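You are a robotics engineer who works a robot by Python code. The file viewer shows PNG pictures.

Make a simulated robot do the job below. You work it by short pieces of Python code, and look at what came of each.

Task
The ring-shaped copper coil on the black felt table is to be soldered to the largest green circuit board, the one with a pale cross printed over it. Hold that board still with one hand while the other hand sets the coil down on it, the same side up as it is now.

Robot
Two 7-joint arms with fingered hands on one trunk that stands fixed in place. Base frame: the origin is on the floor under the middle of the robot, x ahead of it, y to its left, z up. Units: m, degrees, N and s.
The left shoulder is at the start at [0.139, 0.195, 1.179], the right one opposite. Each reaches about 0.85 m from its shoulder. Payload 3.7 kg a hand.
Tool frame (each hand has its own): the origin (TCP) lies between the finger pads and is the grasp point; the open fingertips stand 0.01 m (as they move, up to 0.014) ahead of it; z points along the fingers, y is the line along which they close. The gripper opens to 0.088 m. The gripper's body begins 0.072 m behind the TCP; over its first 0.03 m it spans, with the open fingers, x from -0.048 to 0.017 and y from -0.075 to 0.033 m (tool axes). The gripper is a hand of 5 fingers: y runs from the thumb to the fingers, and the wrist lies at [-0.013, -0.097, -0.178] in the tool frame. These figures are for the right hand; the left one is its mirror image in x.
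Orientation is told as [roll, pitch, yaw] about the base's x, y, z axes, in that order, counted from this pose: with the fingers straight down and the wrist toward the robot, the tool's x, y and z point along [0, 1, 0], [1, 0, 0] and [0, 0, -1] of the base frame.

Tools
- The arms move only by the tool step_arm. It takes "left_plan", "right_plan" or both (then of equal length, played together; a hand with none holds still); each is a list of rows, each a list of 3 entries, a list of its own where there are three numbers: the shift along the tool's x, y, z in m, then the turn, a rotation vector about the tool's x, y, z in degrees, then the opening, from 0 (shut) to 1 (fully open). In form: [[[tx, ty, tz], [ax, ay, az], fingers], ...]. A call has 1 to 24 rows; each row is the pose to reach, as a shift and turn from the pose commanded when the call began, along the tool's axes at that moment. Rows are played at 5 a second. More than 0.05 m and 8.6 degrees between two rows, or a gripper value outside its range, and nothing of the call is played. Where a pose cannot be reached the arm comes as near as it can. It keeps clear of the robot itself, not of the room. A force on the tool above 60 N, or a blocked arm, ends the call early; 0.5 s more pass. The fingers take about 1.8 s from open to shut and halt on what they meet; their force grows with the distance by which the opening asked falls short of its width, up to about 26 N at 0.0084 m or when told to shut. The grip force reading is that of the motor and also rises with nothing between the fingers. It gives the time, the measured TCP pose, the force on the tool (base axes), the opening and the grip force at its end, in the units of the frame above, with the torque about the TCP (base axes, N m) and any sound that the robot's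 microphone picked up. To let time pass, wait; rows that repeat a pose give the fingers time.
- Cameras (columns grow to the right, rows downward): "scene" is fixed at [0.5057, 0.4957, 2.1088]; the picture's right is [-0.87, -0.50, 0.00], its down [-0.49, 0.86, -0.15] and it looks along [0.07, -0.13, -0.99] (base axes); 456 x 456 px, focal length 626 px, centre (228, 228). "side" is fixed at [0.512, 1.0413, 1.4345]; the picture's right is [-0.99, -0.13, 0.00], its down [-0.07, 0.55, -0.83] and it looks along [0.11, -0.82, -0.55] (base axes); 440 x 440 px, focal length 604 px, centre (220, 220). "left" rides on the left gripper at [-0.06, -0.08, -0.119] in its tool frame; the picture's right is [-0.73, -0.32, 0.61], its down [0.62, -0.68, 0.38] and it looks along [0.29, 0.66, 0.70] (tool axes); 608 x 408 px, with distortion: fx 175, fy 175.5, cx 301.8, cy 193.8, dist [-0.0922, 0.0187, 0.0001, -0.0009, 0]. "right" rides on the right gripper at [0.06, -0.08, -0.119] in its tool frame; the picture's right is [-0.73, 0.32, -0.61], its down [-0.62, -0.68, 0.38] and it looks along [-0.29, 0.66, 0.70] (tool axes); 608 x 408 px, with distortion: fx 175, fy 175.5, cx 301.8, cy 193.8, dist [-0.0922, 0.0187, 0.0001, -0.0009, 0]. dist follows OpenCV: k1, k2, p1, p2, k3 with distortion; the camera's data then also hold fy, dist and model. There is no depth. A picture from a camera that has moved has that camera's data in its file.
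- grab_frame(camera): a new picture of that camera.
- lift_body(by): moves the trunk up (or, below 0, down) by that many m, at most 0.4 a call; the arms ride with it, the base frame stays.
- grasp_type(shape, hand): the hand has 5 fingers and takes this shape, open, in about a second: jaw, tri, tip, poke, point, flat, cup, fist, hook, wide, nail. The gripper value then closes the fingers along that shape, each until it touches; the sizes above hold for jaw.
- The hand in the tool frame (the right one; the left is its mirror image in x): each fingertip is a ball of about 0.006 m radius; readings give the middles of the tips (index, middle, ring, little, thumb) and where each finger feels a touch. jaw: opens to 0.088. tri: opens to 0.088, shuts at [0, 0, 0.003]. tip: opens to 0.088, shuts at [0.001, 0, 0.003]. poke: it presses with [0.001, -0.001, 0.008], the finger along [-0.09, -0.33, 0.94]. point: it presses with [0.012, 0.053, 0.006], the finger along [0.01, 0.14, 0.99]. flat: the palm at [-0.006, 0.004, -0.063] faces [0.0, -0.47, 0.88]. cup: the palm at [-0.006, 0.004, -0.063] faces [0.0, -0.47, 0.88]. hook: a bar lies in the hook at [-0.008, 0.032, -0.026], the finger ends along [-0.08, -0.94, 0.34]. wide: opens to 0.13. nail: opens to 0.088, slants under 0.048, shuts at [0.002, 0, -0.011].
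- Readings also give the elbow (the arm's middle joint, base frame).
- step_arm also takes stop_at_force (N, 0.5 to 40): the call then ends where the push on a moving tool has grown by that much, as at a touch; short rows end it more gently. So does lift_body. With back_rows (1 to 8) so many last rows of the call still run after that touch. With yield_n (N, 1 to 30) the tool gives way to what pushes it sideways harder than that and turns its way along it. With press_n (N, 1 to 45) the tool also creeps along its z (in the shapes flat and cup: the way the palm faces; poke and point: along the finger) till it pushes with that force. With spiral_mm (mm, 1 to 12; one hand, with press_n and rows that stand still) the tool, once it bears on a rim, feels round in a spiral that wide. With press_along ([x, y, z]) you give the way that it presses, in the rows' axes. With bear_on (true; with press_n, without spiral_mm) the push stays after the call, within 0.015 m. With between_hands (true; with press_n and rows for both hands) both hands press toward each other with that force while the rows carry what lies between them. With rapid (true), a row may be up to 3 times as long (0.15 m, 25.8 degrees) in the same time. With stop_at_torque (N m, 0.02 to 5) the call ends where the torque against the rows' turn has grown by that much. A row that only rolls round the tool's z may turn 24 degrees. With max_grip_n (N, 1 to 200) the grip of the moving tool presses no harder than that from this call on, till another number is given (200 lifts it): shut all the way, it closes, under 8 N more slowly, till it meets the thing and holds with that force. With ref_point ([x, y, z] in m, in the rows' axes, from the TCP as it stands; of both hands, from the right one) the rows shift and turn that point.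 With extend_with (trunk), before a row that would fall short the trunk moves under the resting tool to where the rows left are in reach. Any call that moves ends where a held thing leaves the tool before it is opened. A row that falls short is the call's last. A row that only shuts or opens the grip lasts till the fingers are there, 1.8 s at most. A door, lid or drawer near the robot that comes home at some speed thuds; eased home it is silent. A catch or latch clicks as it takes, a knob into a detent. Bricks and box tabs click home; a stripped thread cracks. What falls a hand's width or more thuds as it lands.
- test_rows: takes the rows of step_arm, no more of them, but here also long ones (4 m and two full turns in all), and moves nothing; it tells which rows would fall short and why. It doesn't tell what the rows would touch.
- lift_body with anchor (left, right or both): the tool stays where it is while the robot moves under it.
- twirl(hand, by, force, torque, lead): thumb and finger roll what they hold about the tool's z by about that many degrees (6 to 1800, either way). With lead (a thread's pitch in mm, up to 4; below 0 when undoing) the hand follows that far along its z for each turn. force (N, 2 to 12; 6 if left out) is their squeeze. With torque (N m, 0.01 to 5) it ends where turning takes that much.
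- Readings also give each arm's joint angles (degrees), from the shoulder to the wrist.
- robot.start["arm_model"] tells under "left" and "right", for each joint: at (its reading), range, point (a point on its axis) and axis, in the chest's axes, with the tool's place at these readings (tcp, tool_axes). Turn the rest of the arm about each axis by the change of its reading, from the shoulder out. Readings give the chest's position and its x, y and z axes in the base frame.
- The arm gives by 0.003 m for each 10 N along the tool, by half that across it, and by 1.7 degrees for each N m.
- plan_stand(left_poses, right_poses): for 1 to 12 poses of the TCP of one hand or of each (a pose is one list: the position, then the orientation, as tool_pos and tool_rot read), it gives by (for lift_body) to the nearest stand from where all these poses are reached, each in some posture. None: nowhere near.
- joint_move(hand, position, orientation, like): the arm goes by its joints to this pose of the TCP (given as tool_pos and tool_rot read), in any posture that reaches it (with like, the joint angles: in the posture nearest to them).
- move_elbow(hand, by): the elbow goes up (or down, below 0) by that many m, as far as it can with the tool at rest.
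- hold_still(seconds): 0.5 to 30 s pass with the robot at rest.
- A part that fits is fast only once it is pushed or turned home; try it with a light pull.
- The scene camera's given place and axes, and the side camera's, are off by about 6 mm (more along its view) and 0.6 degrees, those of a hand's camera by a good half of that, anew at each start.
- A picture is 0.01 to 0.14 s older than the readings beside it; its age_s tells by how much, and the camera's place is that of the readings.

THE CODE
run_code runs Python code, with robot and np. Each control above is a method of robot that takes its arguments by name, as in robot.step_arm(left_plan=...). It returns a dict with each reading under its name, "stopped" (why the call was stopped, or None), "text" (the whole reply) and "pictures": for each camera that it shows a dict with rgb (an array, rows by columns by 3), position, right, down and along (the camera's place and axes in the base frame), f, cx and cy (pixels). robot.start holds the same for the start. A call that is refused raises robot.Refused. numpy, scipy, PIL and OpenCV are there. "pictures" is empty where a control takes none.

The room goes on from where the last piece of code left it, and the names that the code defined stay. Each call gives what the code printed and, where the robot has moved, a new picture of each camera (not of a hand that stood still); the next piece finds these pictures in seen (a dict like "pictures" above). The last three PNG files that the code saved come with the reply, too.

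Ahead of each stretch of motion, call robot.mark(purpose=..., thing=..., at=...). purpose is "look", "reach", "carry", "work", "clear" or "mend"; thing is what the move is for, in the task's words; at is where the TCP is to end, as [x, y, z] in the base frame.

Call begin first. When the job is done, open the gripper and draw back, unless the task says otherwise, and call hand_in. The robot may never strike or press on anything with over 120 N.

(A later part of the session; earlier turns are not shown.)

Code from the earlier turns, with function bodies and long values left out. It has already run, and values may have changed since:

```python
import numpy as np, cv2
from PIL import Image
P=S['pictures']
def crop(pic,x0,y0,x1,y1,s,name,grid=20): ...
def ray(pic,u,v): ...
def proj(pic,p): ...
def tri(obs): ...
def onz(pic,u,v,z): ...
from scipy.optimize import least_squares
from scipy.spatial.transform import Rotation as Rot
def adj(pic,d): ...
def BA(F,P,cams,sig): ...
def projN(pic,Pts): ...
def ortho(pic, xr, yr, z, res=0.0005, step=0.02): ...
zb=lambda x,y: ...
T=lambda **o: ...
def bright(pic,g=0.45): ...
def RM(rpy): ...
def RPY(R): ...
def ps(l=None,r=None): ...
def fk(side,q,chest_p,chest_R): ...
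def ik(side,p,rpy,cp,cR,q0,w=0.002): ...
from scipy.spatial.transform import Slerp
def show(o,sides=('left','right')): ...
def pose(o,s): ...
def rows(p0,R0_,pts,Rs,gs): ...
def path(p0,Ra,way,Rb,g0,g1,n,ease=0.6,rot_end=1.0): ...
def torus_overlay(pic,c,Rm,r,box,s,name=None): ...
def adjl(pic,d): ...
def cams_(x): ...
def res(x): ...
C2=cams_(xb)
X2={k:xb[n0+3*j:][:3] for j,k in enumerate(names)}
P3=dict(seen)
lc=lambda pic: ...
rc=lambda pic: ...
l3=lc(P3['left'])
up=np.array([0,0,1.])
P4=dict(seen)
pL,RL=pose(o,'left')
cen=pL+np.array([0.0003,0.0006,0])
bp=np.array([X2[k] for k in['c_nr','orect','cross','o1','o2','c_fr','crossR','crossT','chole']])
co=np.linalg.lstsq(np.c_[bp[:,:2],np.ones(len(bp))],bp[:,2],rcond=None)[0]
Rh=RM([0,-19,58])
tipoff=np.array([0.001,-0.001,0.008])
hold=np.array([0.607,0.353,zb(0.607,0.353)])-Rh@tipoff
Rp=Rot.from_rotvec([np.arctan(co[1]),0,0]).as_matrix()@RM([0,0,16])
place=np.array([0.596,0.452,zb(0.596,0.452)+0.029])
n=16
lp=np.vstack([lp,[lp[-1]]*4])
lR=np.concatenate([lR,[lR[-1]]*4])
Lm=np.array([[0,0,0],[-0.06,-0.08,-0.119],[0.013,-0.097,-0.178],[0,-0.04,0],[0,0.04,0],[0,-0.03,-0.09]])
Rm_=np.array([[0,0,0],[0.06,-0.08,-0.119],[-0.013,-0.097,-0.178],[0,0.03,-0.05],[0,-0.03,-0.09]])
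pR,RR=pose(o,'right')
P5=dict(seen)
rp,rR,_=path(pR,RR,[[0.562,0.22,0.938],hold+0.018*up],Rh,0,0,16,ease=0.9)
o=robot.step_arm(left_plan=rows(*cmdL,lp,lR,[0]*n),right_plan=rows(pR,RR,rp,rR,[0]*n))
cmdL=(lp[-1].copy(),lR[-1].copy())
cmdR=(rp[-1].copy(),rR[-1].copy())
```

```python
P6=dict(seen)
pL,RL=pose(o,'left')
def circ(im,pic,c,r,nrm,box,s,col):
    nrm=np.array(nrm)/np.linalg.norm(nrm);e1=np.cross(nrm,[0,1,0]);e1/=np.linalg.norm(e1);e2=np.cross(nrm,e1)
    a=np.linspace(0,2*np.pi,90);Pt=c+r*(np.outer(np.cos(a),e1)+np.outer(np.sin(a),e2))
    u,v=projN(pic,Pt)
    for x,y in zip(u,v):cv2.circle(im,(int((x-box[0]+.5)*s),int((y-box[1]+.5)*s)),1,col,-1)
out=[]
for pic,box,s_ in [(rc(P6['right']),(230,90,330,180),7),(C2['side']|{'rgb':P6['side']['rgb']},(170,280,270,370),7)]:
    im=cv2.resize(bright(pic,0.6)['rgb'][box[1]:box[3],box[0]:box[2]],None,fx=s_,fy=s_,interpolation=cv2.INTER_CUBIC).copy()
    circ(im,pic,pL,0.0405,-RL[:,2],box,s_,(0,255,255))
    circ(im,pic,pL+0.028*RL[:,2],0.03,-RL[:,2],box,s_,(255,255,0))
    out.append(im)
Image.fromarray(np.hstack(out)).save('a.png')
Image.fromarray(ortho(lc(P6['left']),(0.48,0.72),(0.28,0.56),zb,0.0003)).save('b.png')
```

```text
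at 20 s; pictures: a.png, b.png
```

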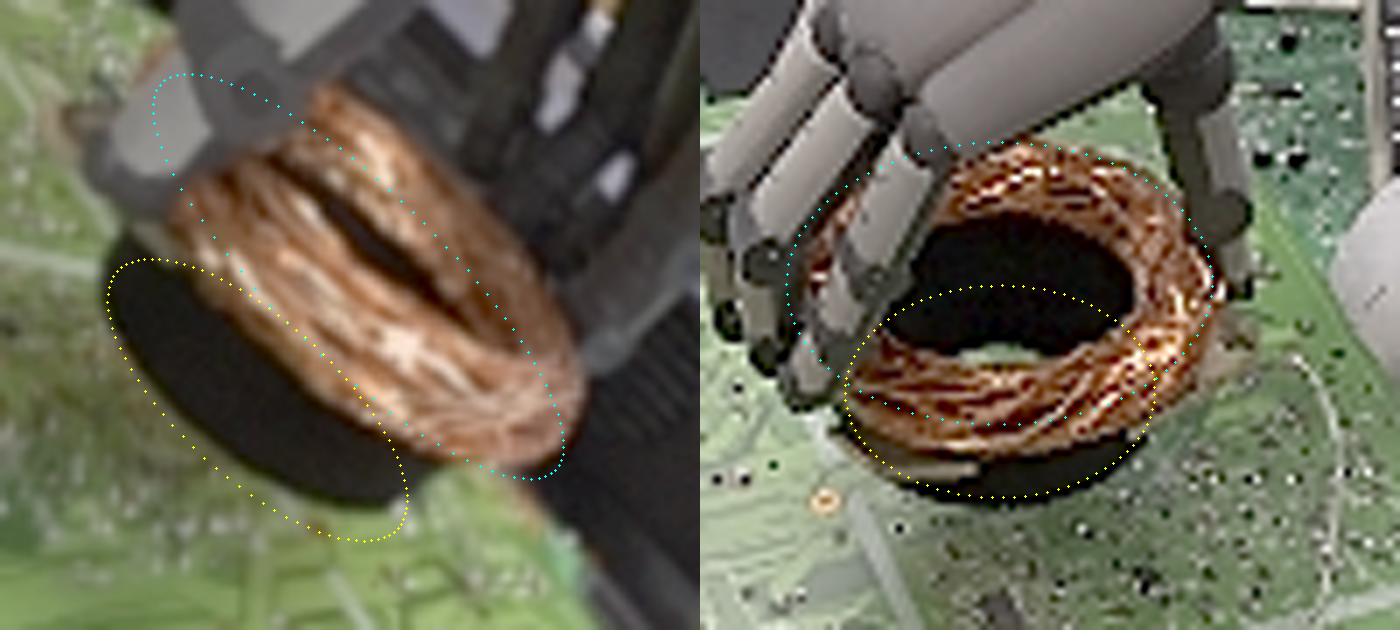

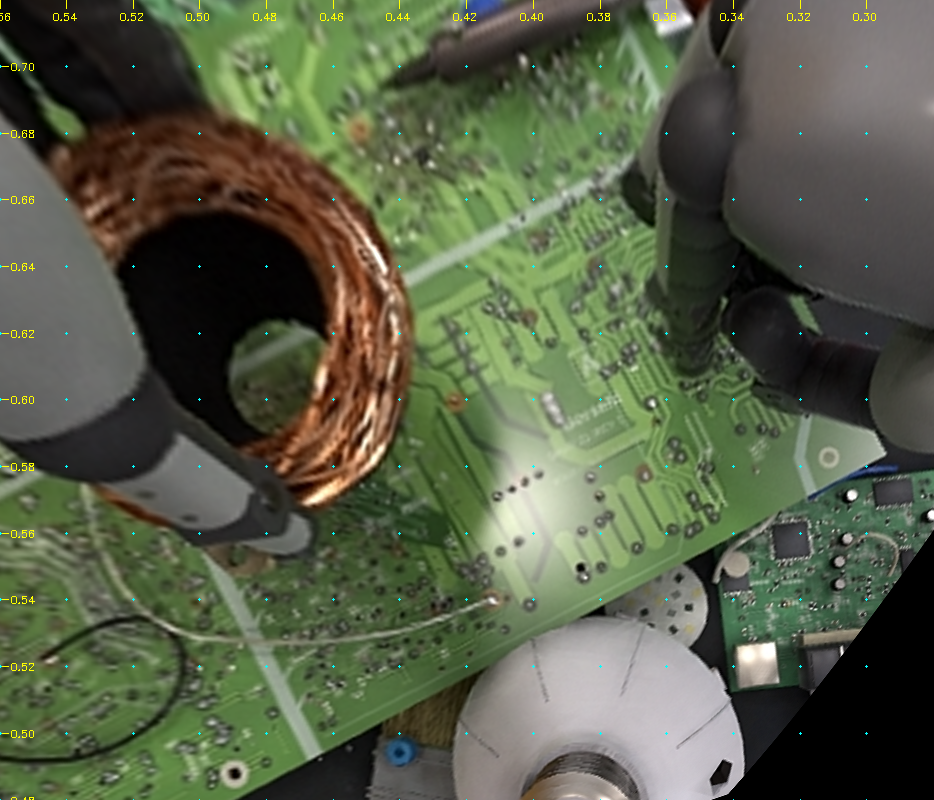

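```python
camR=rc(P6['right']);camS=C2['side']|{'rgb':P6['side']['rgb']};camL=lc(P6['left'])
cv=lambda L,x0,y0,s,ox=0:[(x0+(x-ox)/s-.5,y0+y/s-.5) for x,y in L]
footR=cv([(103,290),(115,340),(150,390),(200,435),(260,475),(330,500),(385,505),(408,496)],230,90,7)
ringR=cv([(325,85),(400,133),(470,205),(530,280),(570,340),(586,385),(575,425),(545,455),(505,466),(450,455),(390,430),(320,385),(250,330),(205,280)],230,90,7)
footS=cv([(900,480),(950,498),(1000,505),(1060,498),(1110,475),(1140,445)],170,280,7,700)
ringS=cv([(1020,140),(1100,155),(1170,195),(1210,250),(1222,300),(1205,355),(1160,410),(1090,445),(1020,457),(950,455),(890,435),(855,400)],170,280,7,700)
g=lambda X_,Y_:tuple(proj(camL,[0.72-Y_*0.0003,0.56-X_*0.0003,zb(0.72-Y_*0.0003,0.56-X_*0.0003)]))
ringL=[g(*p) for p in [(100,125),(180,110),(260,128),(330,175),(385,245),(411,330),(405,410),(370,470),(335,502)]]
holeL=[g(*p) for p in [(230,380),(240,342),(275,320),(305,322),(237,408),(258,433)]]
def nrm(x): v=np.array([x[3],x[4],1.]);return v/np.linalg.norm(v)
ts=np.linspace(-0.07,0.07,281)
def rres(x):
    c=x[:3];n_=nrm(x);Rm,r,h,rf,ri=x[5:10];out=[]
    for cam,L,w,sh in((camR,ringR,1,x[10:13]),(camS,ringS,.7,x[13:16]),(camL,ringL,1,x[16:19])):
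        for uv in L:
            o_,d=ray(cam,*uv);o_=o_+sh;q=o_+np.outer((c-o_)@d+ts,d)-c;z=q@n_;rr=np.linalg.norm(q-np.outer(z,n_),axis=1)
            out.append(w*(np.hypot(rr-Rm,z).min()-r))
    for cam,L,w,sh,rad in((camR,footR,1,x[10:13],rf),(camS,footS,.7,x[13:16],rf),(camL,holeL,1,x[16:19],ri)):
        for uv in L:
            o_,d=ray(cam,*uv);o_=o_+sh;q=o_+np.outer((c-o_)@d+ts,d)-(c-h*n_);z=q@n_;rr=np.linalg.norm(q-np.outer(z,n_),axis=1)
            cf=c-h*n_;t=((cf-o_)@n_)/(d@n_);p=o_+t*d-cf;e=p/np.linalg.norm(p);tan=np.cross(n_,e);m=np.cross(tan,d);m/=np.linalg.norm(m)
            out.append(w*(np.linalg.norm(p)-rad)*abs(e@m))
    return np.r_[np.array(out)/0.0007,x[10:19]/0.002]
s=least_squares(rres,np.r_[pL,0,0,0.032,0.009,0.028,0.03,0.014,np.zeros(9)],x_scale=0.01,loss='soft_l1',diff_step=None)
print(s.x,np.sqrt(np.mean(s.fun**2)));nc=nrm(s.x)
nb=np.array([-co[0],-co[1],1]);nb/=np.linalg.norm(nb)
print('coil n',nc,'board n',nb,'angle',np.degrees(np.arccos(nc@nb)),'tool -z',-RL[:,2],'c-tcp',s.x[:3]-pL)
cov=np.linalg.inv(s.jac.T@s.jac);print(np.sqrt(np.diag(cov))[:10])
fit=s.x.copy()
out=[]
for pic,box,s_,sh in [(camR,(230,90,330,180),7,fit[10:13]),(camS,(170,280,270,370),7,fit[13:16])]:
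    im=cv2.resize(bright(pic,0.6)['rgb'][box[1]:box[3],box[0]:box[2]],None,fx=s_,fy=s_,interpolation=cv2.INTER_CUBIC).copy()
    circ(im,pic,fit[:3]-sh,fit[5]+fit[6],nc,box,s_,(0,255,255))
    circ(im,pic,fit[:3]-sh-fit[7]*nc,fit[8],nc,box,s_,(255,255,0))
    out.append(im)
Image.fromarray(np.hstack(out)).save('a.png')
```

```text
[ 0.5933  0.4554  0.883  -0.0618 -0.0271  0.0346  0.0069  0.0274  0.0295
  0.0149  0.0006  0.0017 -0.0005 -0.0013 -0.0003  0.0005  0.0005 -0.0011
  0.    ] 0.6371058440235806
coil n [-0.0617 -0.027   0.9977] board n [ 0.0089 -0.0393  0.9992] angle 4.103167927566606 tool -z [ 0.0035 -0.0371  0.9993] c-tcp [-0.0026  0.0037  0.0014]
[0.0015 0.0017 0.0015 0.0122 0.0116 0.0012 0.0008 0.0007 0.0006 0.0006]
at 20 s; pictures: a.png
```

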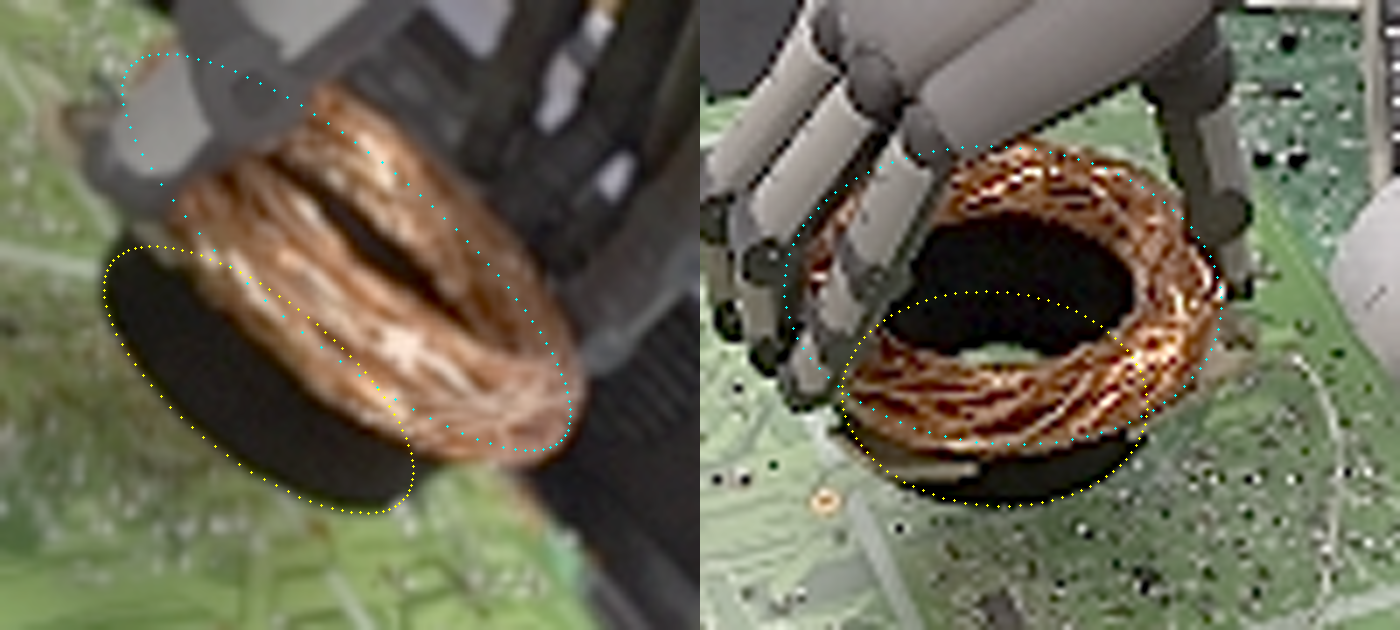

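```python
robot.mark(purpose='work',thing='largest green circuit board',at=hold.round(4).tolist())
pts=np.array([cmdR[0]-d*up for d in (0.005,0.010,0.014,0.017,0.019,0.021,0.023)])
o=robot.step_arm(right_plan=rows(*cmdR,pts,[Rh]*len(pts),[0]*len(pts)),stop_at_force=2.5);show(o,('right',))
if o['stopped'] and o['right_tool_pos'][2]>hold[2]-0.004:
    dn=(Rh.T@-up).round(4).tolist()
    o=robot.step_arm(right_plan=[[[0,0,0],[0,0,0],0]]*4,press_n=5,press_along=dn,bear_on=True);print(o['text'])
```

```text
t 21.6 stopped stopped in row 7 (right hand): the force on the tool changed by as much as was asked; the commanded pose now lies on the row's line, as far along as the tool got
  right_tool_pos [0.6049, 0.3507, 0.8323]
  right_tool_rot [0.0, -18.9, 57.9]
  right_ft_force [-0.3, 0.4, 0.6]
  right_moment [0.02, -0.03, -0.06]
  right_width 0.0
  right_finger_force 0.1
  right_shape poke
  right_fingertips [[0.0023, -0.001, 0.0021], [-0.0068, -0.0027, -0.04], [-0.0209, -0.0057, -0.0454], [-0.0307, -0.0069, -0.0522], [0.0049, -0.0028, -0.0343]]
  right_touch [[0.0026, -0.0034, 0.007], None, None, None, None]
  right_joint angles [112.7, -13.2, -94.5, 80.5, -146.4, 45.8, -123.9]
  right_elbow [0.5335, -0.0888, 0.9924]
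  right joints allow a turn about the tool's z of [40.0, -20.0]
  chest position [0.2072, 0.0006, 1.0842]
  chest axes [[0.8036, 0.0, -0.5952], [0.0, 1.0, -0.0001], [0.5952, 0.0, 0.8036]]
time: 22.8
left_tool_pos: [0.5958, 0.4517, 0.8813]
left_tool_rot: [2.1, -0.4, 16.2]
left_ft_force: [0.2, 0.2, -1.2]
left_mean force: [-0.22, -0.04, -2.12]
left_moment: [-0.01, 0.01, -0.02]
left_width: 0.0725
left_finger_force: 14.0
left_shape: wide
left_fingertips: [[-0.0035, 0.0407, 0.0031], [0.0089, 0.04, 0.0033], [0.0231, 0.0371, 0.0012], [0.0358, 0.0385, -0.0109], [0.0004, -0.0437, 0.0025]]
left_touch: [[-0.0052, 0.0375, -0.0011], [0.0091, 0.0361, 0.0024], [0.0203, 0.0335, 0.0003], -, [-0.0001, -0.0382, 0.0009]]
left_joint angles: [-4.4, 77.8, 45.0, 122.3, 58.2, -70.3, 41.8]
left_elbow: [0.2074, 0.5257, 1.0214]
right_tool_pos: [0.6054, 0.3511, 0.8293]
right_tool_rot: [0.2, -19.0, 58.0]
right_ft_force: [0.2, -1.1, 2.4]
right_mean force: [0.02, -0.38, 2.29]
right_still pressing with: 5
right_moment: [0.0, -0.01, -0.01]
right_width: 0.0
right_finger_force: 0.2
right_shape: poke
right_fingertips: [[0.0023, -0.001, 0.0021], [-0.0068, -0.0027, -0.04], [-0.0209, -0.0057, -0.0454], [-0.0307, -0.0069, -0.0522], [0.0049, -0.0028, -0.0343]]
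right_touch: [[0.0037, 0.0021, 0.0077], -, -, -, -]
right_joint angles: [112.4, -13.2, -94.6, 80.1, -146.8, 45.4, -123.9]
right_elbow: [0.5327, -0.0919, 0.9896]
right joints allow a turn about the tool's z of: [40.0, -20.0]
trunk travel left (down, up): [-0.1, 0.316]
chest position: [0.2071, 0.0006, 1.0842]
chest axes: [[0.8037, 0.0, -0.595], [0.0, 1.0, 0.0], [0.595, 0.0, 0.8037]]
at 23 s; pictures: scene, right, side
```

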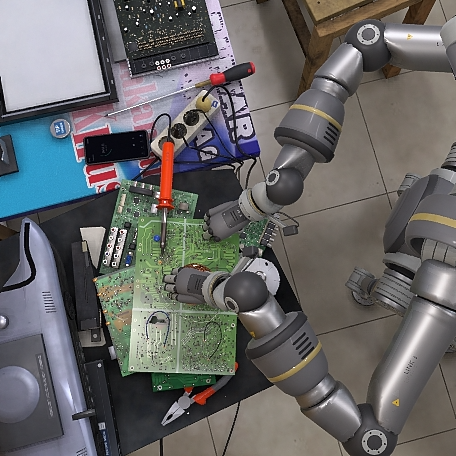

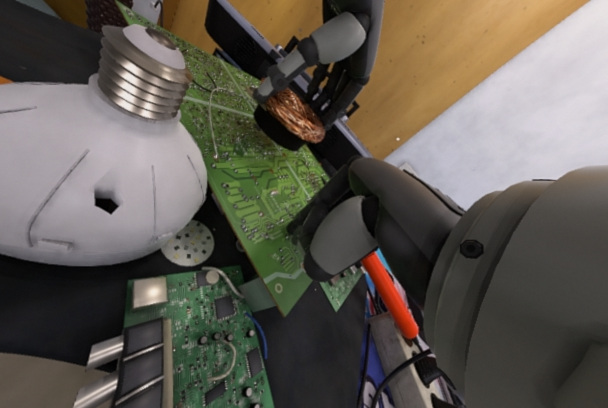

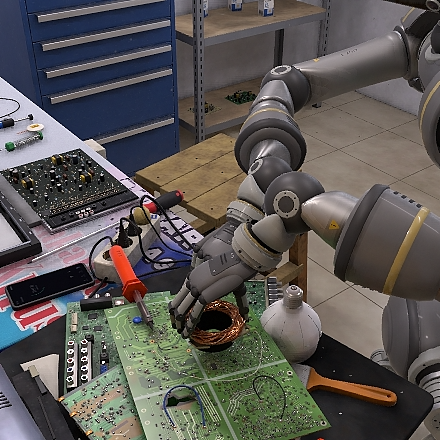

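```python
P7=dict(seen)
def flow(a,b,pts,w=7):
    A=cv2.cvtColor(a,cv2.COLOR_RGB2GRAY);B=cv2.cvtColor(b,cv2.COLOR_RGB2GRAY)
    p=np.array(pts,'f4').reshape(-1,1,2)
    q,st,_=cv2.calcOpticalFlowPyrLK(A,B,p,None,winSize=(2*w+1,2*w+1),maxLevel=2)
    return (q-p).reshape(-1,2)
sp=dict(nl=(318,421),blk=(270,400),fr=(115,318),blueloop=(180,402),cross=(206,385),far=(140,365),iron=(135,292),tip=(146,322),ironend=(116,252),bulb=(293,295),farb=(95,410),rca=(78,360),brush=(320,380))
cp_=dict(nl=(226,366),fl=(138,363),fr=(145,225),cross=(180,315),iron=(164,205),tip=(161,245),ironend=(168,148),farb=(112,300),dark=(170,383),small=(265,235),plier=(190,400))
def cmp(A,B):
    print('side',{k:v.round(1).tolist() for k,v in zip(sp,flow(A['side']['rgb'],B['side']['rgb'],list(sp.values())).astype(float))})
    print('scene',{k:v.round(1).tolist() for k,v in zip(cp_,flow(A['scene']['rgb'],B['scene']['rgb'],list(cp_.values())).astype(float))})
cmp(P,P6);cmp(P6,P7)
r_=robot.grab_frame(camera='side');print(r_['text'])
```

```text
side {'nl': [-0.0, 0.0], 'blk': [-82.6, -41.0], 'fr': [0.0, -0.0], 'blueloop': [-0.0, -0.0], 'cross': [-56.1, 15.6], 'far': [0.0, -0.1], 'iron': [0.0, -0.0], 'tip': [0.0, 0.0], 'ironend': [0.0, 0.0], 'bulb': [-0.2, -0.2], 'farb': [-0.0, -0.1], 'rca': [0.0, -0.0], 'brush': [-0.1, -0.0]}
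scene {'nl': [-0.2, 0.2], 'fl': [-0.0, 0.0], 'fr': [0.0, -0.0], 'cross': [-16.3, -1.7], 'iron': [-0.0, 0.0], 'tip': [0.0, -0.0], 'ironend': [-0.0, -0.0], 'farb': [0.0, -0.0], 'dark': [-0.0, 0.0], 'small': [0.0, -0.0], 'plier': [-0.1, 0.0]}
side {'nl': [1.0, -1.8], 'blk': [0.9, -1.7], 'fr': [0.5, -1.1], 'blueloop': [0.9, -2.6], 'cross': [1.0, -2.0], 'far': [0.7, -2.1], 'iron': [0.4, -0.3], 'tip': [0.8, -0.7], 'ironend': [-0.1, 0.4], 'bulb': [0.2, -0.1], 'farb': [0.1, -0.0], 'rca': [-0.1, 0.2], 'brush': [0.0, -0.0]}
scene {'nl': [-3.4, 9.8], 'fl': [0.6, -0.2], 'fr': [0.4, -0.3], 'cross': [-24.6, -2.3], 'iron': [0.5, -0.2], 'tip': [0.7, -0.3], 'ironend': [0.0, -0.1], 'farb': [-0.0, 0.0], 'dark': [0.0, -0.0], 'small': [0.0, 0.0], 'plier': [-0.0, 0.0]}
taken
at 23 s; pictures: none, as the robot has not moved
```

```python
crop(bright(P6['right'],0.6),190,250,310,350,8,'a.png',10)
crop(bright(P7['right'],0.6),190,240,310,340,8,'b.png',10)
crop(bright(P3['left'],0.5),225,260,335,370,8,'c.png',10)
```

```text
at 23 s; pictures: a.png, b.png, c.png
```

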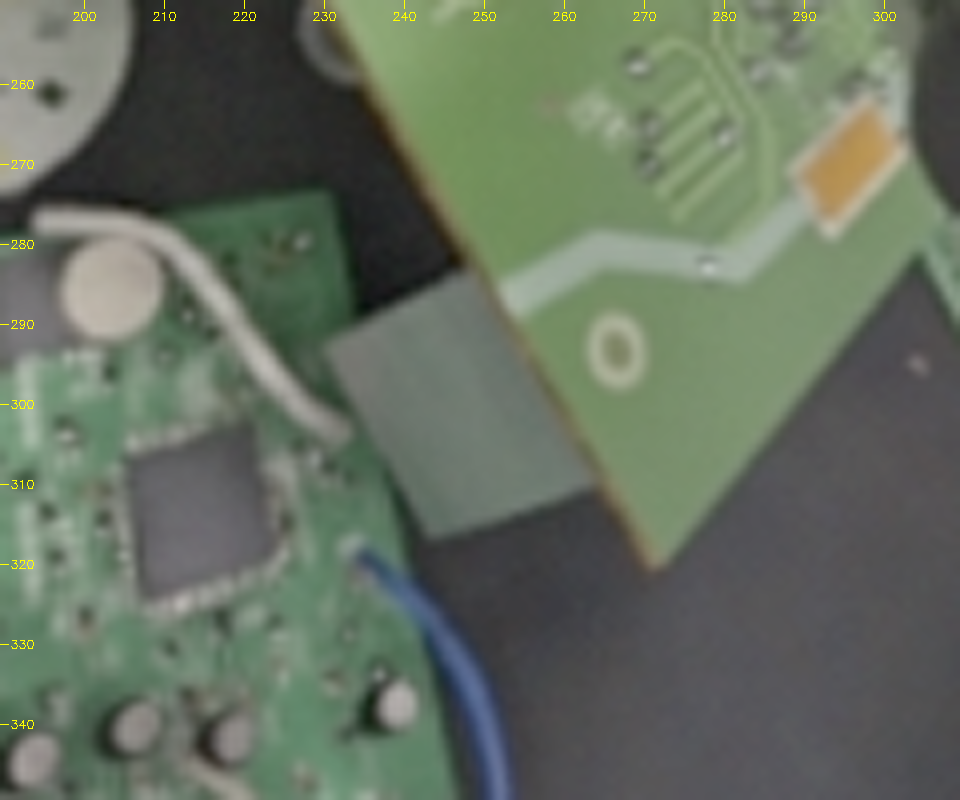

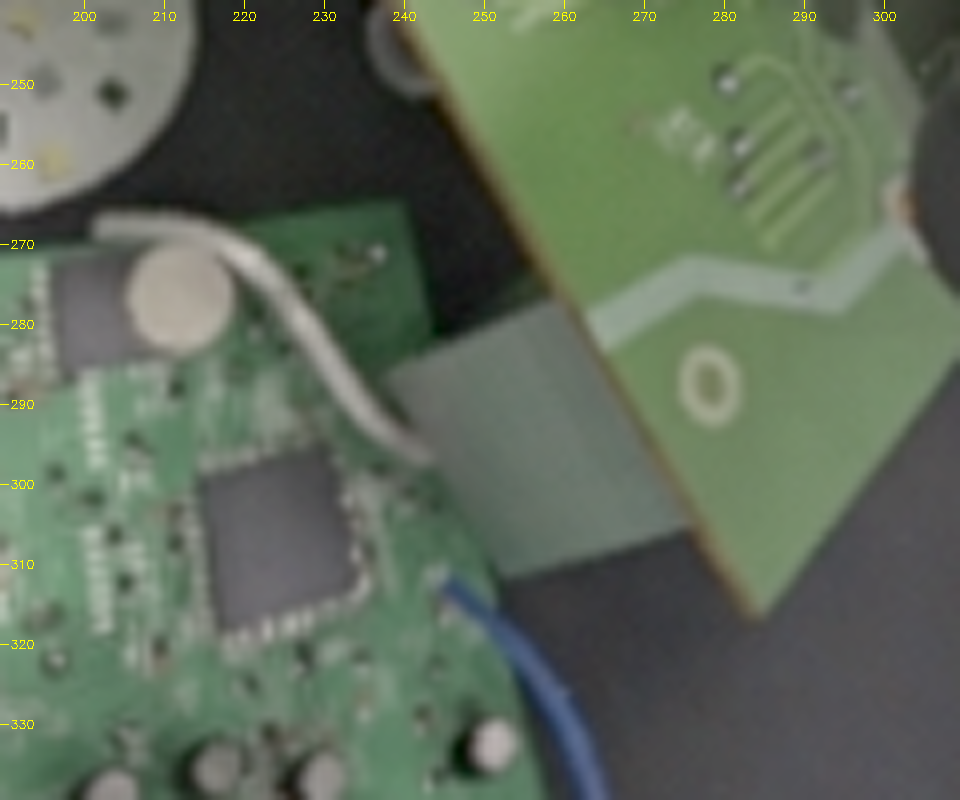

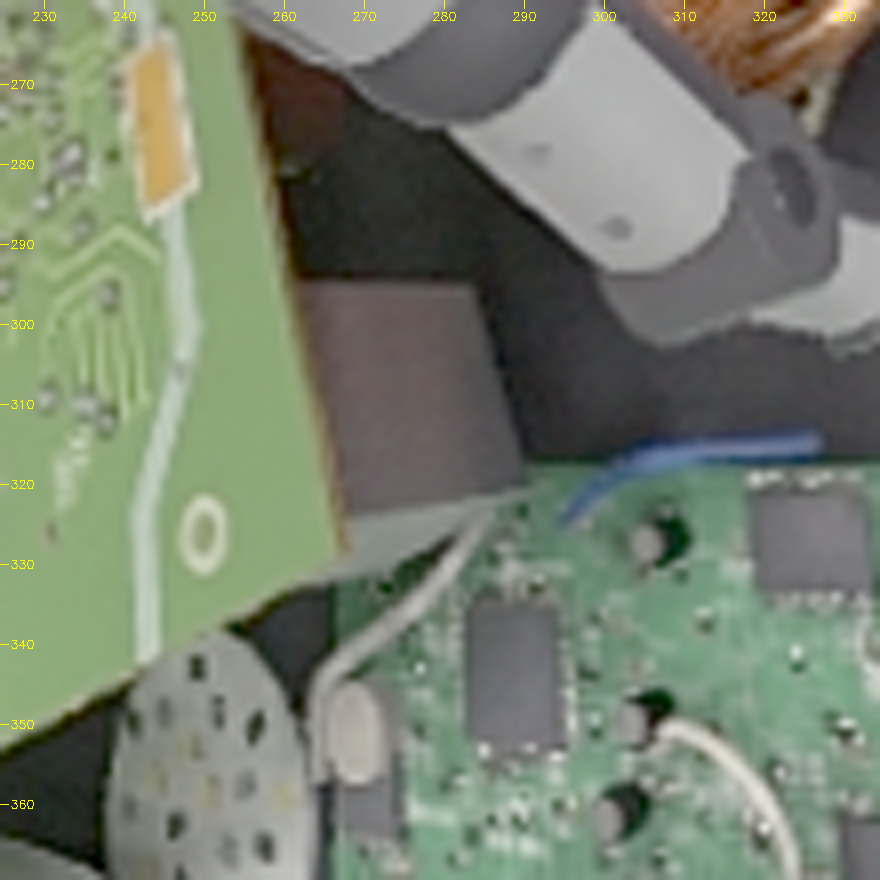

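```python
r6=rc(P6['right']);r7=rc(P7['right'])
pb,e=tri([(r6,243.7,316.7),(l3,290.2,320.3),(C2['r1'],143.3,145)]);print('block corner before',pb,e)
ps_,e=tri([(r6,230.6,273.2),(r7,239.6,264.7),(l3,266,318),(C2['r1'],121,134.5)]);print('small board corner',ps_,e)
print(tri([(r6,230.6,273.2),(r7,239.6,264.7),(C2['r1'],121,134.5),(C2['l1'],377.5,166.5)]))
pc,e=tri([(r6,271.2,321),(l3,268,328.7)]);print('board corner',pc,e)
for nm,p,uv6,uv7 in(('block',pb,(243.7,316.7),(252.3,311.7)),('corner',pc,(271.2,321),(284.2,317)),('small',ps_,(230.6,273.2),(239.6,264.7))):
    print(nm,'pred shift',proj(r7,p)-proj(r6,p),'obs',np.array(uv7)-uv6,'per mm down',proj(r7,p-0.001*up)-proj(r7,p))
```

```text
block corner before [0.5839 0.3005 0.7883] [0.001, 0.0004, 0.0008]
small board corner [0.5796 0.3389 0.7794] [0.001, 0.0009, 0.001, 0.0008]
(array([0.5803, 0.3393, 0.7788]), [0.0011, 0.0011, 0.001, 0.0019])
board corner [0.5839 0.2906 0.8221] [0.0007, 0.0007]
block pred shift [13.6616 -5.909 ] obs [ 8.6 -5. ] per mm down [-0.7329  0.3283]
corner pred shift [19.1038 -7.0574] obs [13. -4.] per mm down [-1.0346  0.3958]
small pred shift [10.7127 -8.0746] obs [ 9.  -8.5] per mm down [-0.5748  0.4382]
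at 23 s; pictures: none, as the robot has not moved
```

```python
bpts=[(0.455,0.565),(0.50,0.57),(0.525,0.54),(0.49,0.49),(0.53,0.58),(0.60,0.59),(0.625,0.595),(0.63,0.55),(0.66,0.575),(0.70,0.505),(0.755,0.40),(0.74,0.44),(0.72,0.46),(0.68,0.52),(0.56,0.55),(0.62,0.62),(0.56,0.61),(0.54,0.45),(0.545,0.41),(0.69,0.37),(0.66,0.36)]
B3=np.array([[x,y,zb(x,y)] for x,y in bpts])
def boardmotion(A,B,extra=None,verbose=True):
    obs=[]
    for cn in('side','scene'):
        uv=np.array([proj(C2[cn],p) for p in B3]);ok=(uv>6).all(1)&(uv<A[cn]['rgb'].shape[0]-6).all(1)
        f=flow(A[cn]['rgb'],B[cn]['rgb'],uv,5);fb=flow(B[cn]['rgb'],A[cn]['rgb'],uv+f,5)
        for p,u,d,db,k in zip(B3,uv,f,fb,ok):
            if k and np.abs(d).max()<6 and np.abs(d+db).max()<0.3: obs.append((cn,p,u+d))
    c0=np.array([0.605,0.48,0.828])
    mv=lambda x,p:c0+x[:3]+Rot.from_rotvec(x[3:]).apply(p-c0)
    def r(x):
        out=np.concatenate([(proj(C2[cn],mv(x,p))-u)/0.15 for cn,p,u in obs])
        if extra: out=np.r_[out,[((mv(x,p)-p)[2]-dz)/0.0005 for p,dz in extra]]
        return out
    s=least_squares(r,np.zeros(6),x_scale=0.001,loss='cauchy')
    print('n',len(obs),'shift mm',s.x[:3]*1000,'rot deg',np.degrees(s.x[3:]),'med res',np.median(np.abs(s.fun)).round(2))
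    return s.x,mv
xm,mv=boardmotion(P6,P7,[(np.array([0.6,0.352,0.824]),-0.0023),(pc,-0.0042)])
for y in np.arange(0.58,0.31,-0.02):
    print('y %.2f'%y,' '.join('%5.1f'%(1000*(mv(xm,np.array([x,y,zb(x,y)]))[2]-zb(x,y))) for x in np.arange(0.50,0.75,0.02)))
print('       ',' '.join('%5.2f'%x for x in np.arange(0.50,0.75,0.02)))
```

```text
n 27 shift mm [-0.7916 -1.1655  1.2294] rot deg [ 1.5511 -0.798   0.1603] med res 0.61
y 0.58   2.5   2.7   3.0   3.3   3.6   3.9   4.1   4.4   4.7   5.0   5.3   5.5   5.8
y 0.56   1.9   2.2   2.5   2.8   3.0   3.3   3.6   3.9   4.2   4.4   4.7   5.0   5.3
y 0.54   1.4   1.7   1.9   2.2   2.5   2.8   3.1   3.3   3.6   3.9   4.2   4.5   4.7
y 0.52   0.8   1.1   1.4   1.7   2.0   2.2   2.5   2.8   3.1   3.4   3.6   3.9   4.2
y 0.50   0.3   0.6   0.9   1.1   1.4   1.7   2.0   2.3   2.5   2.8   3.1   3.4   3.7
y 0.48  -0.2   0.0   0.3   0.6   0.9   1.2   1.4   1.7   2.0   2.3   2.6   2.8   3.1
y 0.46  -0.8  -0.5  -0.2   0.1   0.3   0.6   0.9   1.2   1.5   1.7   2.0   2.3   2.6
y 0.44  -1.3  -1.0  -0.8  -0.5  -0.2   0.1   0.4   0.6   0.9   1.2   1.5   1.8   2.0
y 0.42  -1.9  -1.6  -1.3  -1.0  -0.7  -0.5  -0.2   0.1   0.4   0.7   0.9   1.2   1.5
y 0.40  -2.4  -2.1  -1.8  -1.6  -1.3  -1.0  -0.7  -0.4  -0.2   0.1   0.4   0.7   1.0
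y 0.38  -2.9  -2.7  -2.4  -2.1  -1.8  -1.5  -1.3  -1.0  -0.7  -0.4  -0.1   0.1   0.4
y 0.36  -3.5  -3.2  -2.9  -2.6  -2.4  -2.1  -1.8  -1.5  -1.2  -1.0  -0.7  -0.4  -0.1
y 0.34  -4.0  -3.7  -3.5  -3.2  -2.9  -2.6  -2.3  -2.1  -1.8  -1.5  -1.2  -0.9  -0.7
y 0.32  -4.6  -4.3  -4.0  -3.7  -3.4  -3.2  -2.9  -2.6  -2.3  -2.0  -1.8  -1.5  -1.2
         0.50  0.52  0.54  0.56  0.58  0.60  0.62  0.64  0.66  0.68  0.70  0.72  0.74
at 23 s; pictures: none, as the robot has not moved
```

```python
foot_t=RL.T@(fit[:3]-fit[7]*nc-pL); n_t=RL.T@nc
ax=np.cross(nc,nb);Rc=Rot.from_rotvec(ax/np.linalg.norm(ax)*np.arccos(nc@nb)).as_matrix()
Rp2=Rot.from_rotvec(nb*np.radians(-6)).as_matrix()@Rc@RL
land=np.array([0.610,0.459,zb(0.610,0.459)])
place=land-Rp2@foot_t
print('place',place,RPY(Rp2))
pR,RR=pose(o,'right')
curR=np.array([0.607,0.3511,pR[2]-0.0005])
hold2=np.array([0.641,0.381,0.8331])
rp=np.array([curR+[0,0,0.0012],curR+[0,0,0.0028],curR+[0,0,0.005],curR+[0.002,0.002,0.010],curR+[0.010,0.009,0.014],curR+[0.020,0.018,0.015],curR+[0.029,0.026,0.014],hold2+[0,0,0.007],hold2+[0,0,0.004]])
lp,lR,_=path(cmdL[0],cmdL[1],[place+0.016*up],Rp2,0,0,len(rp))
n=len(rp)
planL=rows(*cmdL,lp,lR,[0]*n);planR=rows(curR,Rh,rp,[Rh]*n,[0]*n)
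t=robot.test_rows(left_plan=planL,right_plan=planR)['text'];print(t)
U=place+Lm@Rp2.T;V=hold2+Rm_@Rh.T;print(np.linalg.norm(U[:,None]-V[None],axis=2),np.linalg.norm(V[1]-X2['bulb']))
if t.startswith('every row'):
    robot.mark(purpose='mend',thing='largest green circuit board',at=hold2.round(4).tolist())
    o=robot.step_arm(left_plan=planL,right_plan=planR);print(o['text'])
    cmdL=(lp[-1].copy(),lR[-1].copy())
```

```text
place [0.6123 0.454  0.8538] [ 3.9057  3.5245 10.4031]
every row is in reach
left fingertips at the last pose, as now bent (base frame): [[0.652, 0.457, 0.863], [0.649, 0.47, 0.865], [0.644, 0.483, 0.868], [0.643, 0.495, 0.88], [0.569, 0.446, 0.869]]
right fingertips at the last pose, as now bent (base frame): [[0.638, 0.382, 0.834], [0.637, 0.364, 0.872], [0.647, 0.353, 0.877], [0.653, 0.345, 0.883], [0.628, 0.372, 0.867]]
[[0.0811 0.174  0.2404 0.0805 0.1336]
 [0.1655 0.0825 0.1284 0.1269 0.0961]
 [0.2412 0.1711 0.2087 0.1961 0.1874]
 [0.0974 0.1519 0.2296 0.0988 0.1314]
 [0.0829 0.2018 0.257  0.0801 0.147 ]
 [0.1384 0.1434 0.1986 0.0956 0.1193]] 0.08108339138410947
time: 25.2
left_tool_pos: [0.6132, 0.4543, 0.8707]
left_tool_rot: [3.9, 3.9, 10.7]
left_ft_force: [-1.2, -0.1, -2.1]
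left_moment: [-0.03, 0.02, 0.01]
left_width: 0.0726
left_finger_force: 14.5
left_shape: wide
left_fingertips: [[-0.0063, 0.0403, 0.0036], [0.0089, 0.04, 0.0033], [0.0231, 0.0371, 0.0012], [0.0358, 0.0385, -0.0109], [0.0004, -0.0437, 0.0025]]
left_touch: [[-0.0063, 0.0376, -0.0011], [0.0092, 0.0359, 0.0019], [0.0199, 0.0324, -0.0002], -, [-0.0004, -0.0393, 0.0005]]
left_joint angles: [-5.1, 84.5, 41.5, 116.2, 64.0, -66.1, 36.1]
left_elbow: [0.2328, 0.5278, 1.045]
right_tool_pos: [0.6403, 0.3805, 0.8344]
right_tool_rot: [0.1, -18.9, 58.0]
right_ft_force: [0.0, -0.3, -0.5]
right_moment: [0.01, 0.02, -0.02]
right_width: 0.0
right_finger_force: 0.0
right_shape: poke
right_fingertips: [[0.0014, -0.0002, 0.0037], [-0.0068, -0.0027, -0.04], [-0.0209, -0.0057, -0.0454], [-0.0307, -0.0069, -0.0522], [0.0049, -0.0028, -0.0343]]
right_joint angles: [114.4, -19.7, -94.6, 65.4, -138.4, 38.8, -131.8]
right_elbow: [0.521, -0.0551, 1.0058]
left joints allow a turn about the tool's z of: [190.0, -140.0]
right joints allow a turn about the tool's z of: [20.0, -20.0]
trunk travel left (down, up): [-0.1, 0.316]
chest position: [0.2072, 0.0008, 1.0842]
chest axes: [[0.8037, -0.0001, -0.5951], [0.0, 1.0, -0.0002], [0.5951, 0.0002, 0.8037]]
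at 25 s; pictures: scene, right, left, side
```

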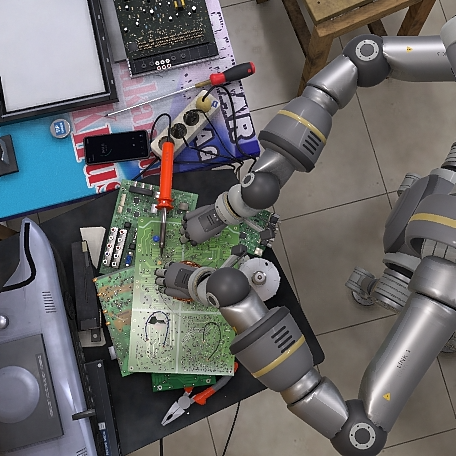

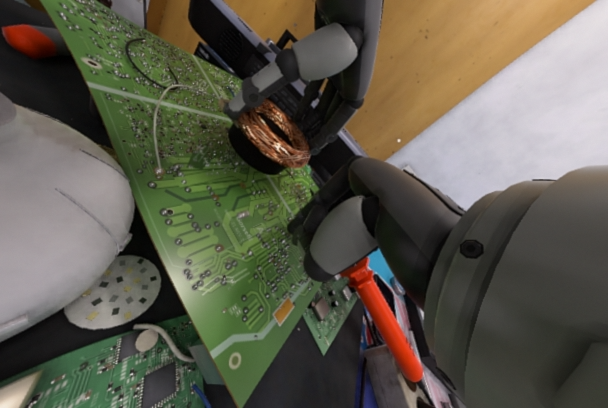

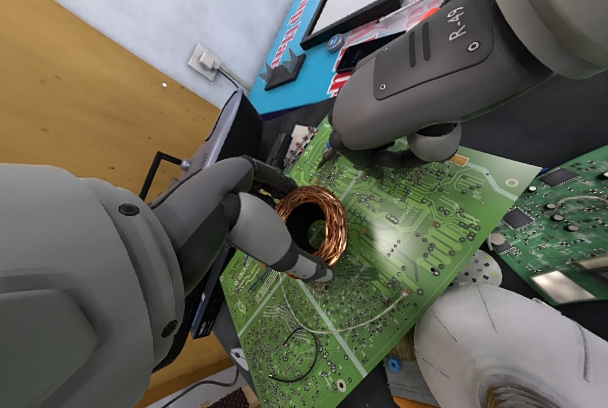

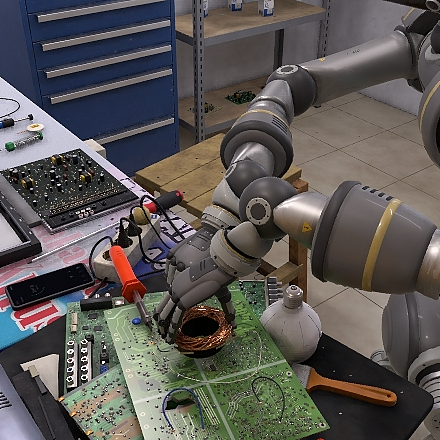

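```python
P8=dict(seen)
xm,mv=boardmotion(P,P8)
robot.mark(purpose='work',thing='largest green circuit board',at=hold2.round(4).tolist())
dn=(Rh.T@-up).round(4).tolist()
o=robot.step_arm(right_plan=[[[0,0,0],[0,0,0],0]]*6,press_n=3.5,press_along=dn,bear_on=True);show(o,('right',))
```

```text
n 19 shift mm [ 0.0234  0.0879 -0.0258] rot deg [-0.0809  0.0814  0.0331] med res 0.36
t 26.5 stopped None
  right_tool_pos [0.6388, 0.3797, 0.8324]
  right_tool_rot [0.1, -19.0, 57.9]
  right_ft_force [0.6, 0.2, 4.2]
  right_mean force [0.38, -0.19, 2.03]
  right_still pressing with 3.5
  right_moment [0.04, 0.02, 0.0]
  right_width 0.0
  right_finger_force 0.1
  right_shape poke
  right_fingertips [[0.0018, 0.001, 0.0036], [-0.0068, -0.0027, -0.04], [-0.0209, -0.0057, -0.0454], [-0.0307, -0.0069, -0.0522], [0.0049, -0.0028, -0.0343]]
  right_touch [[0.0041, 0.0029, 0.0095], None, None, None, None]
  right_joint angles [113.9, -19.6, -94.8, 65.3, -139.0, 38.5, -131.5]
  right_elbow [0.5196, -0.0578, 1.0058]
  right joints allow a turn about the tool's z of [20.0, -20.0]
  chest position [0.2069, 0.0005, 1.0844]
  chest axes [[0.804, 0.0001, -0.5947], [0.0, 1.0, 0.0001], [0.5947, -0.0001, 0.804]]
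at 27 s; pictures: scene, right, side
```

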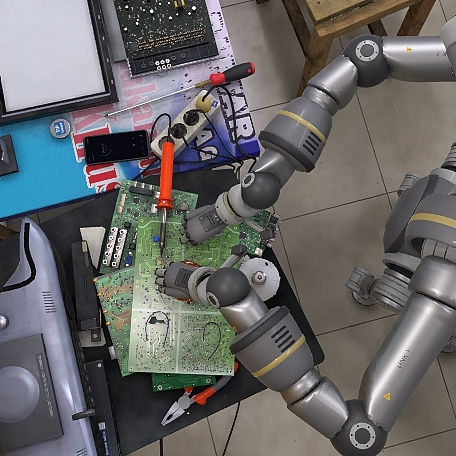

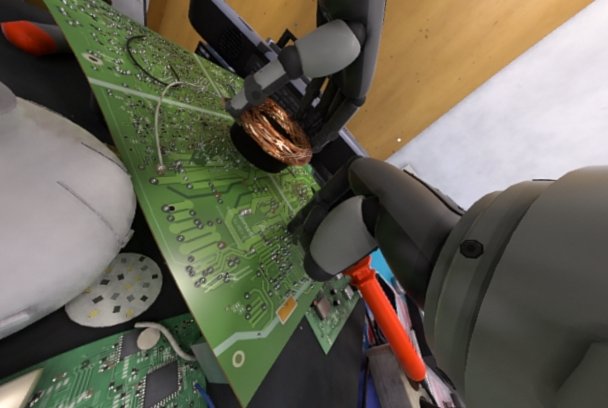

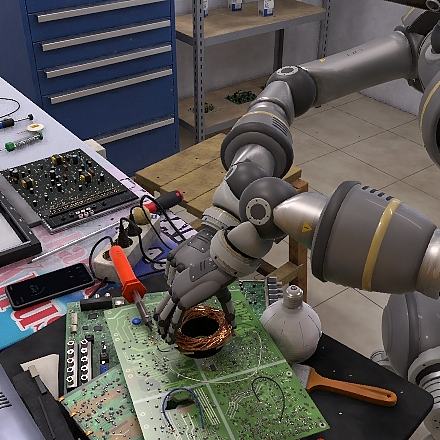

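```python
P9=dict(seen)
xm,mv=boardmotion(P,P9)
if np.degrees(np.linalg.norm(xm[3:]))<0.5:
    robot.mark(purpose='carry',thing='copper coil',at=place.round(4).tolist())
    ds=[0.004,0.008,0.011,0.013,0.0145,0.0155,0.0165,0.0175,0.0185,0.0195,0.0205]
    pts=np.array([cmdL[0]-d*up for d in ds])
    o=robot.step_arm(left_plan=rows(*cmdL,pts,[cmdL[1]]*len(ds),[0]*len(ds)),stop_at_force=2.5);print(o['text'])
```

```text
n 18 shift mm [0.0033 0.0517 0.0097] rot deg [-0.096   0.1215  0.0261] med res 0.37
time: 28.5
left_tool_pos: [0.6121, 0.4542, 0.8562]
left_tool_rot: [4.1, 3.7, 10.6]
left_ft_force: [0.6, 0.1, -2.1]
left_moment: [0.0, -0.01, -0.01]
left_width: 0.0726
left_finger_force: 13.9
left_shape: wide
left_fingertips: [[-0.0051, 0.0399, 0.0038], [0.0089, 0.04, 0.0033], [0.0231, 0.0371, 0.0012], [0.0358, 0.0385, -0.0109], [-0.0014, -0.0424, 0.0037]]
left_touch: [[-0.0048, 0.0374, -0.0006], [0.0092, 0.0357, 0.0018], [0.0216, 0.0328, 0.0002], -, [-0.0007, -0.039, 0.0002]]
left_joint angles: [-5.9, 84.4, 39.8, 116.1, 62.5, -64.0, 37.2]
left_elbow: [0.2333, 0.5265, 1.047]
right_tool_pos: [0.6389, 0.38, 0.8321]
right_tool_rot: [0.1, -19.0, 58.0]
right_ft_force: [0.7, -0.2, 4.0]
right_still pressing with: 3.5
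right_moment: [0.02, 0.0, 0.01]
right_width: 0.0
right_finger_force: 0.1
right_shape: poke
right_fingertips: [[0.002, -0.0002, 0.0033], [-0.0068, -0.0027, -0.04], [-0.0209, -0.0057, -0.0454], [-0.0307, -0.0069, -0.0522], [0.0049, -0.0028, -0.0343]]
right_touch: [[0.0037, 0.0018, 0.0096], -, -, -, -]
right_joint angles: [114.0, -19.7, -94.9, 65.2, -138.9, 38.4, -131.6]
right_elbow: [0.5196, -0.0578, 1.0058]
left joints allow a turn about the tool's z of: [190.0, -140.0]
trunk travel left (down, up): [-0.1, 0.316]
chest position: [0.207, 0.0005, 1.0843]
chest axes: [[0.8038, 0.0001, -0.5949], [0.0, 1.0, 0.0001], [0.5949, -0.0001, 0.8038]]
stopped in row 7 (left hand): the force on the tool changed by as much as was asked; the commanded pose now lies on the row's line, as far along as the tool got
at 29 s; pictures: scene, left, side
```

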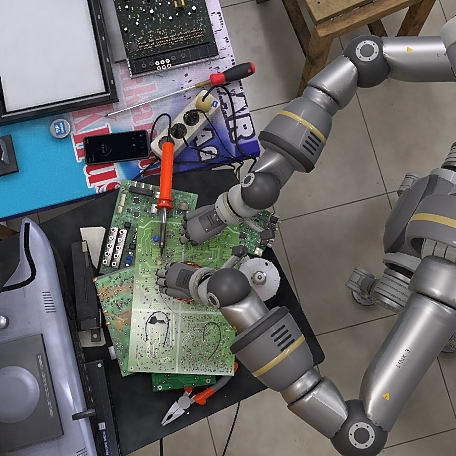

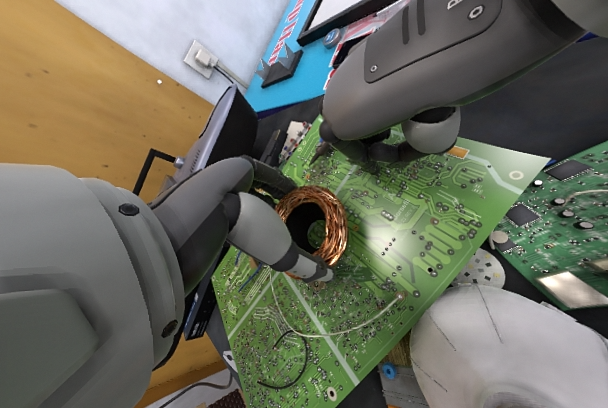

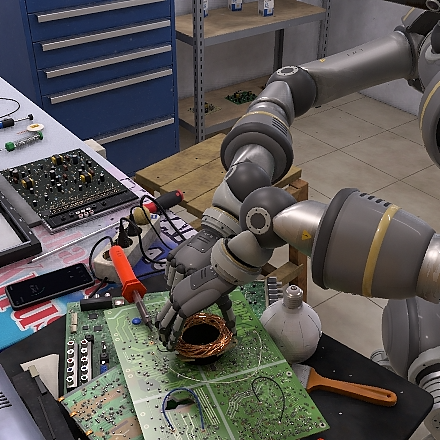

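```python
dL=cmdL[1].T@-up
o=robot.step_arm(left_plan=[[(dL*d).round(5).tolist(),[0,0,0],0] for d in (0.0007,0.0013,0.0013,0.0013,0.0013)])
for k in('stopped','left_tool_pos','left_ft_force','left_mean force','left_moment','right_tool_pos','right_mean force','right_still pressing with'):print(k,o.get(k))
pic=robot.grab_frame(camera='right')['pictures']['right']
crop(bright(pic,0.6),205,80,335,200,8,'a.png',10)
```

```text
stopped None
left_tool_pos [0.6113, 0.4536, 0.8565]
left_ft_force [-0.5, 0.6, 1.4]
left_mean force [-0.39, 0.48, 1.1]
left_moment [0.02, -0.11, 0.02]
right_tool_pos [0.6389, 0.38, 0.8314]
right_mean force [0.28, -0.26, 3.52]
right_still pressing with 3.5
at 30 s; pictures: scene, side, a.png
```

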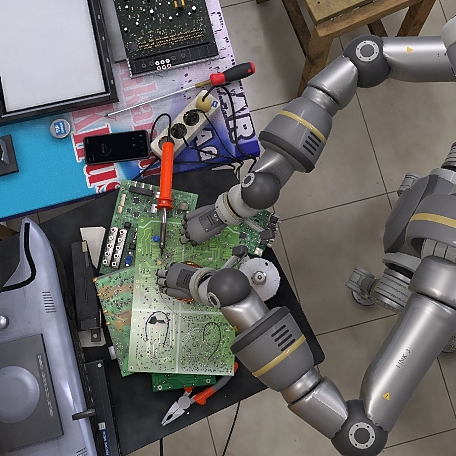

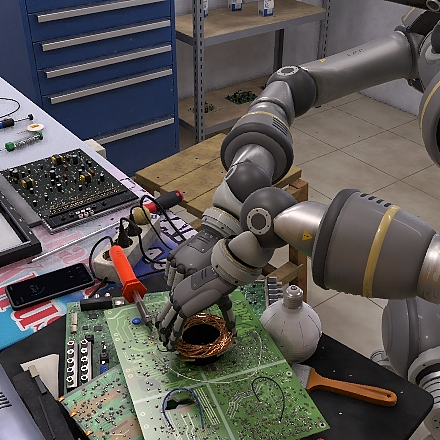

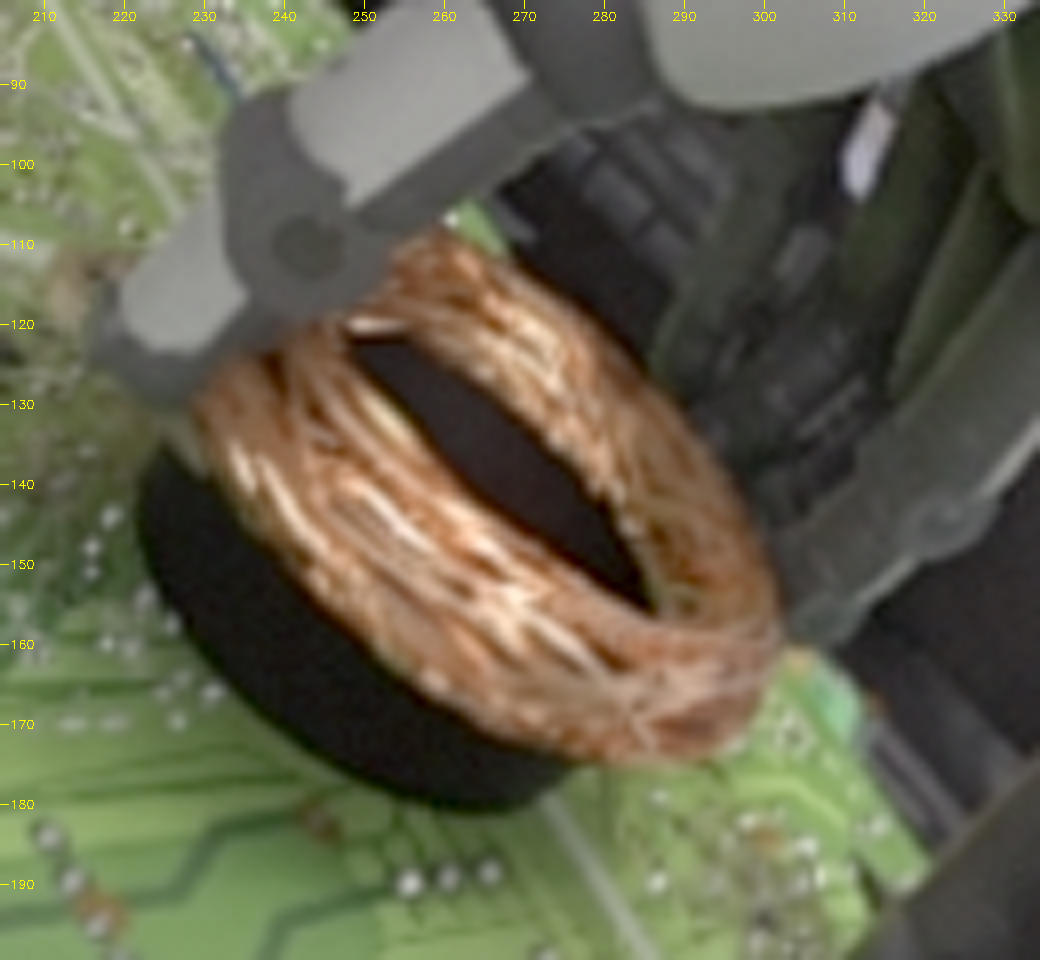

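```python
pL,_=pose(o,'left');RLc=cmdL[1];p0=pL-0.001*up
endL=np.array([0.53,0.52,0.985])
robot.mark(purpose='clear',thing='copper coil',at=endL.tolist())
o=robot.step_arm(left_plan=[[[0,0,0],[0,0,0],0.82]]);print(o['left_width'],o['left_ft_force'],o.get('left_touch'),o['right_ft_force'],o.get('right_still pressing with'))
if o['left_width']>0.1:
    pts=np.array([p0+[0,0,0.006],p0+[0,0,0.018],p0+[0,0.001,0.036],p0+[-0.005,0.007,0.057],p0+[-0.018,0.018,0.079],p0+[-0.037,0.033,0.098],p0+[-0.057,0.048,0.114],p0+[-0.073,0.060,0.124],endL])
    sl=Slerp([0,1],Rot.from_matrix([RLc,RM([0,0,10])]));u=np.clip((np.arange(9)-2)/6,0,1)
    o=robot.step_arm(left_plan=rows(p0,RLc,pts,sl(u).as_matrix(),0.82+0.18*u));print(o['text'])
```

```text
0.1047 [-0.4, 0.5, 0.4] None [1.1, -0.4, 3.5] 3.5
time: 34.6
left_tool_pos: [0.5304, 0.5201, 0.9841]
left_tool_rot: [0.0, 0.3, 10.2]
left_ft_force: [-0.3, 0.0, -1.2]
left_moment: [0.01, -0.02, -0.01]
left_width: 0.1296
left_finger_force: 0.0
left_shape: wide
left_fingertips: [[-0.0054, 0.0702, -0.0123], [0.0092, 0.0712, -0.0114], [0.023, 0.0707, -0.0145], [0.039, 0.0638, -0.0309], [0.0002, -0.0711, -0.0128]]
left_joint angles: [6.4, 68.1, 64.9, 115.0, 75.0, -91.6, 13.1]
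left_elbow: [0.1862, 0.5128, 0.9801]
right_tool_pos: [0.6389, 0.3797, 0.8317]
right_tool_rot: [0.1, -19.0, 58.0]
right_ft_force: [0.3, 0.0, 2.6]
right_still pressing with: 3.5
right_moment: [0.05, 0.0, 0.01]
right_width: 0.0
right_finger_force: 0.0
right_shape: poke
right_fingertips: [[0.0022, -0.0016, 0.0021], [-0.0068, -0.0027, -0.04], [-0.0209, -0.0057, -0.0454], [-0.0307, -0.0069, -0.0522], [0.0049, -0.0028, -0.0343]]
right_touch: [[0.0042, 0.0026, 0.0092], -, -, -, -]
right_joint angles: [114.0, -19.6, -94.9, 65.2, -138.8, 38.4, -131.6]
right_elbow: [0.5196, -0.0578, 1.0058]
left joints allow a turn about the tool's z of: [180.0, -70.0]
trunk travel left (down, up): [-0.1, 0.316]
chest position: [0.2068, 0.0004, 1.0843]
chest axes: [[0.8039, 0.0001, -0.5947], [0.0, 1.0, 0.0002], [0.5947, -0.0002, 0.8039]]
at 35 s; pictures: scene, left, side
```

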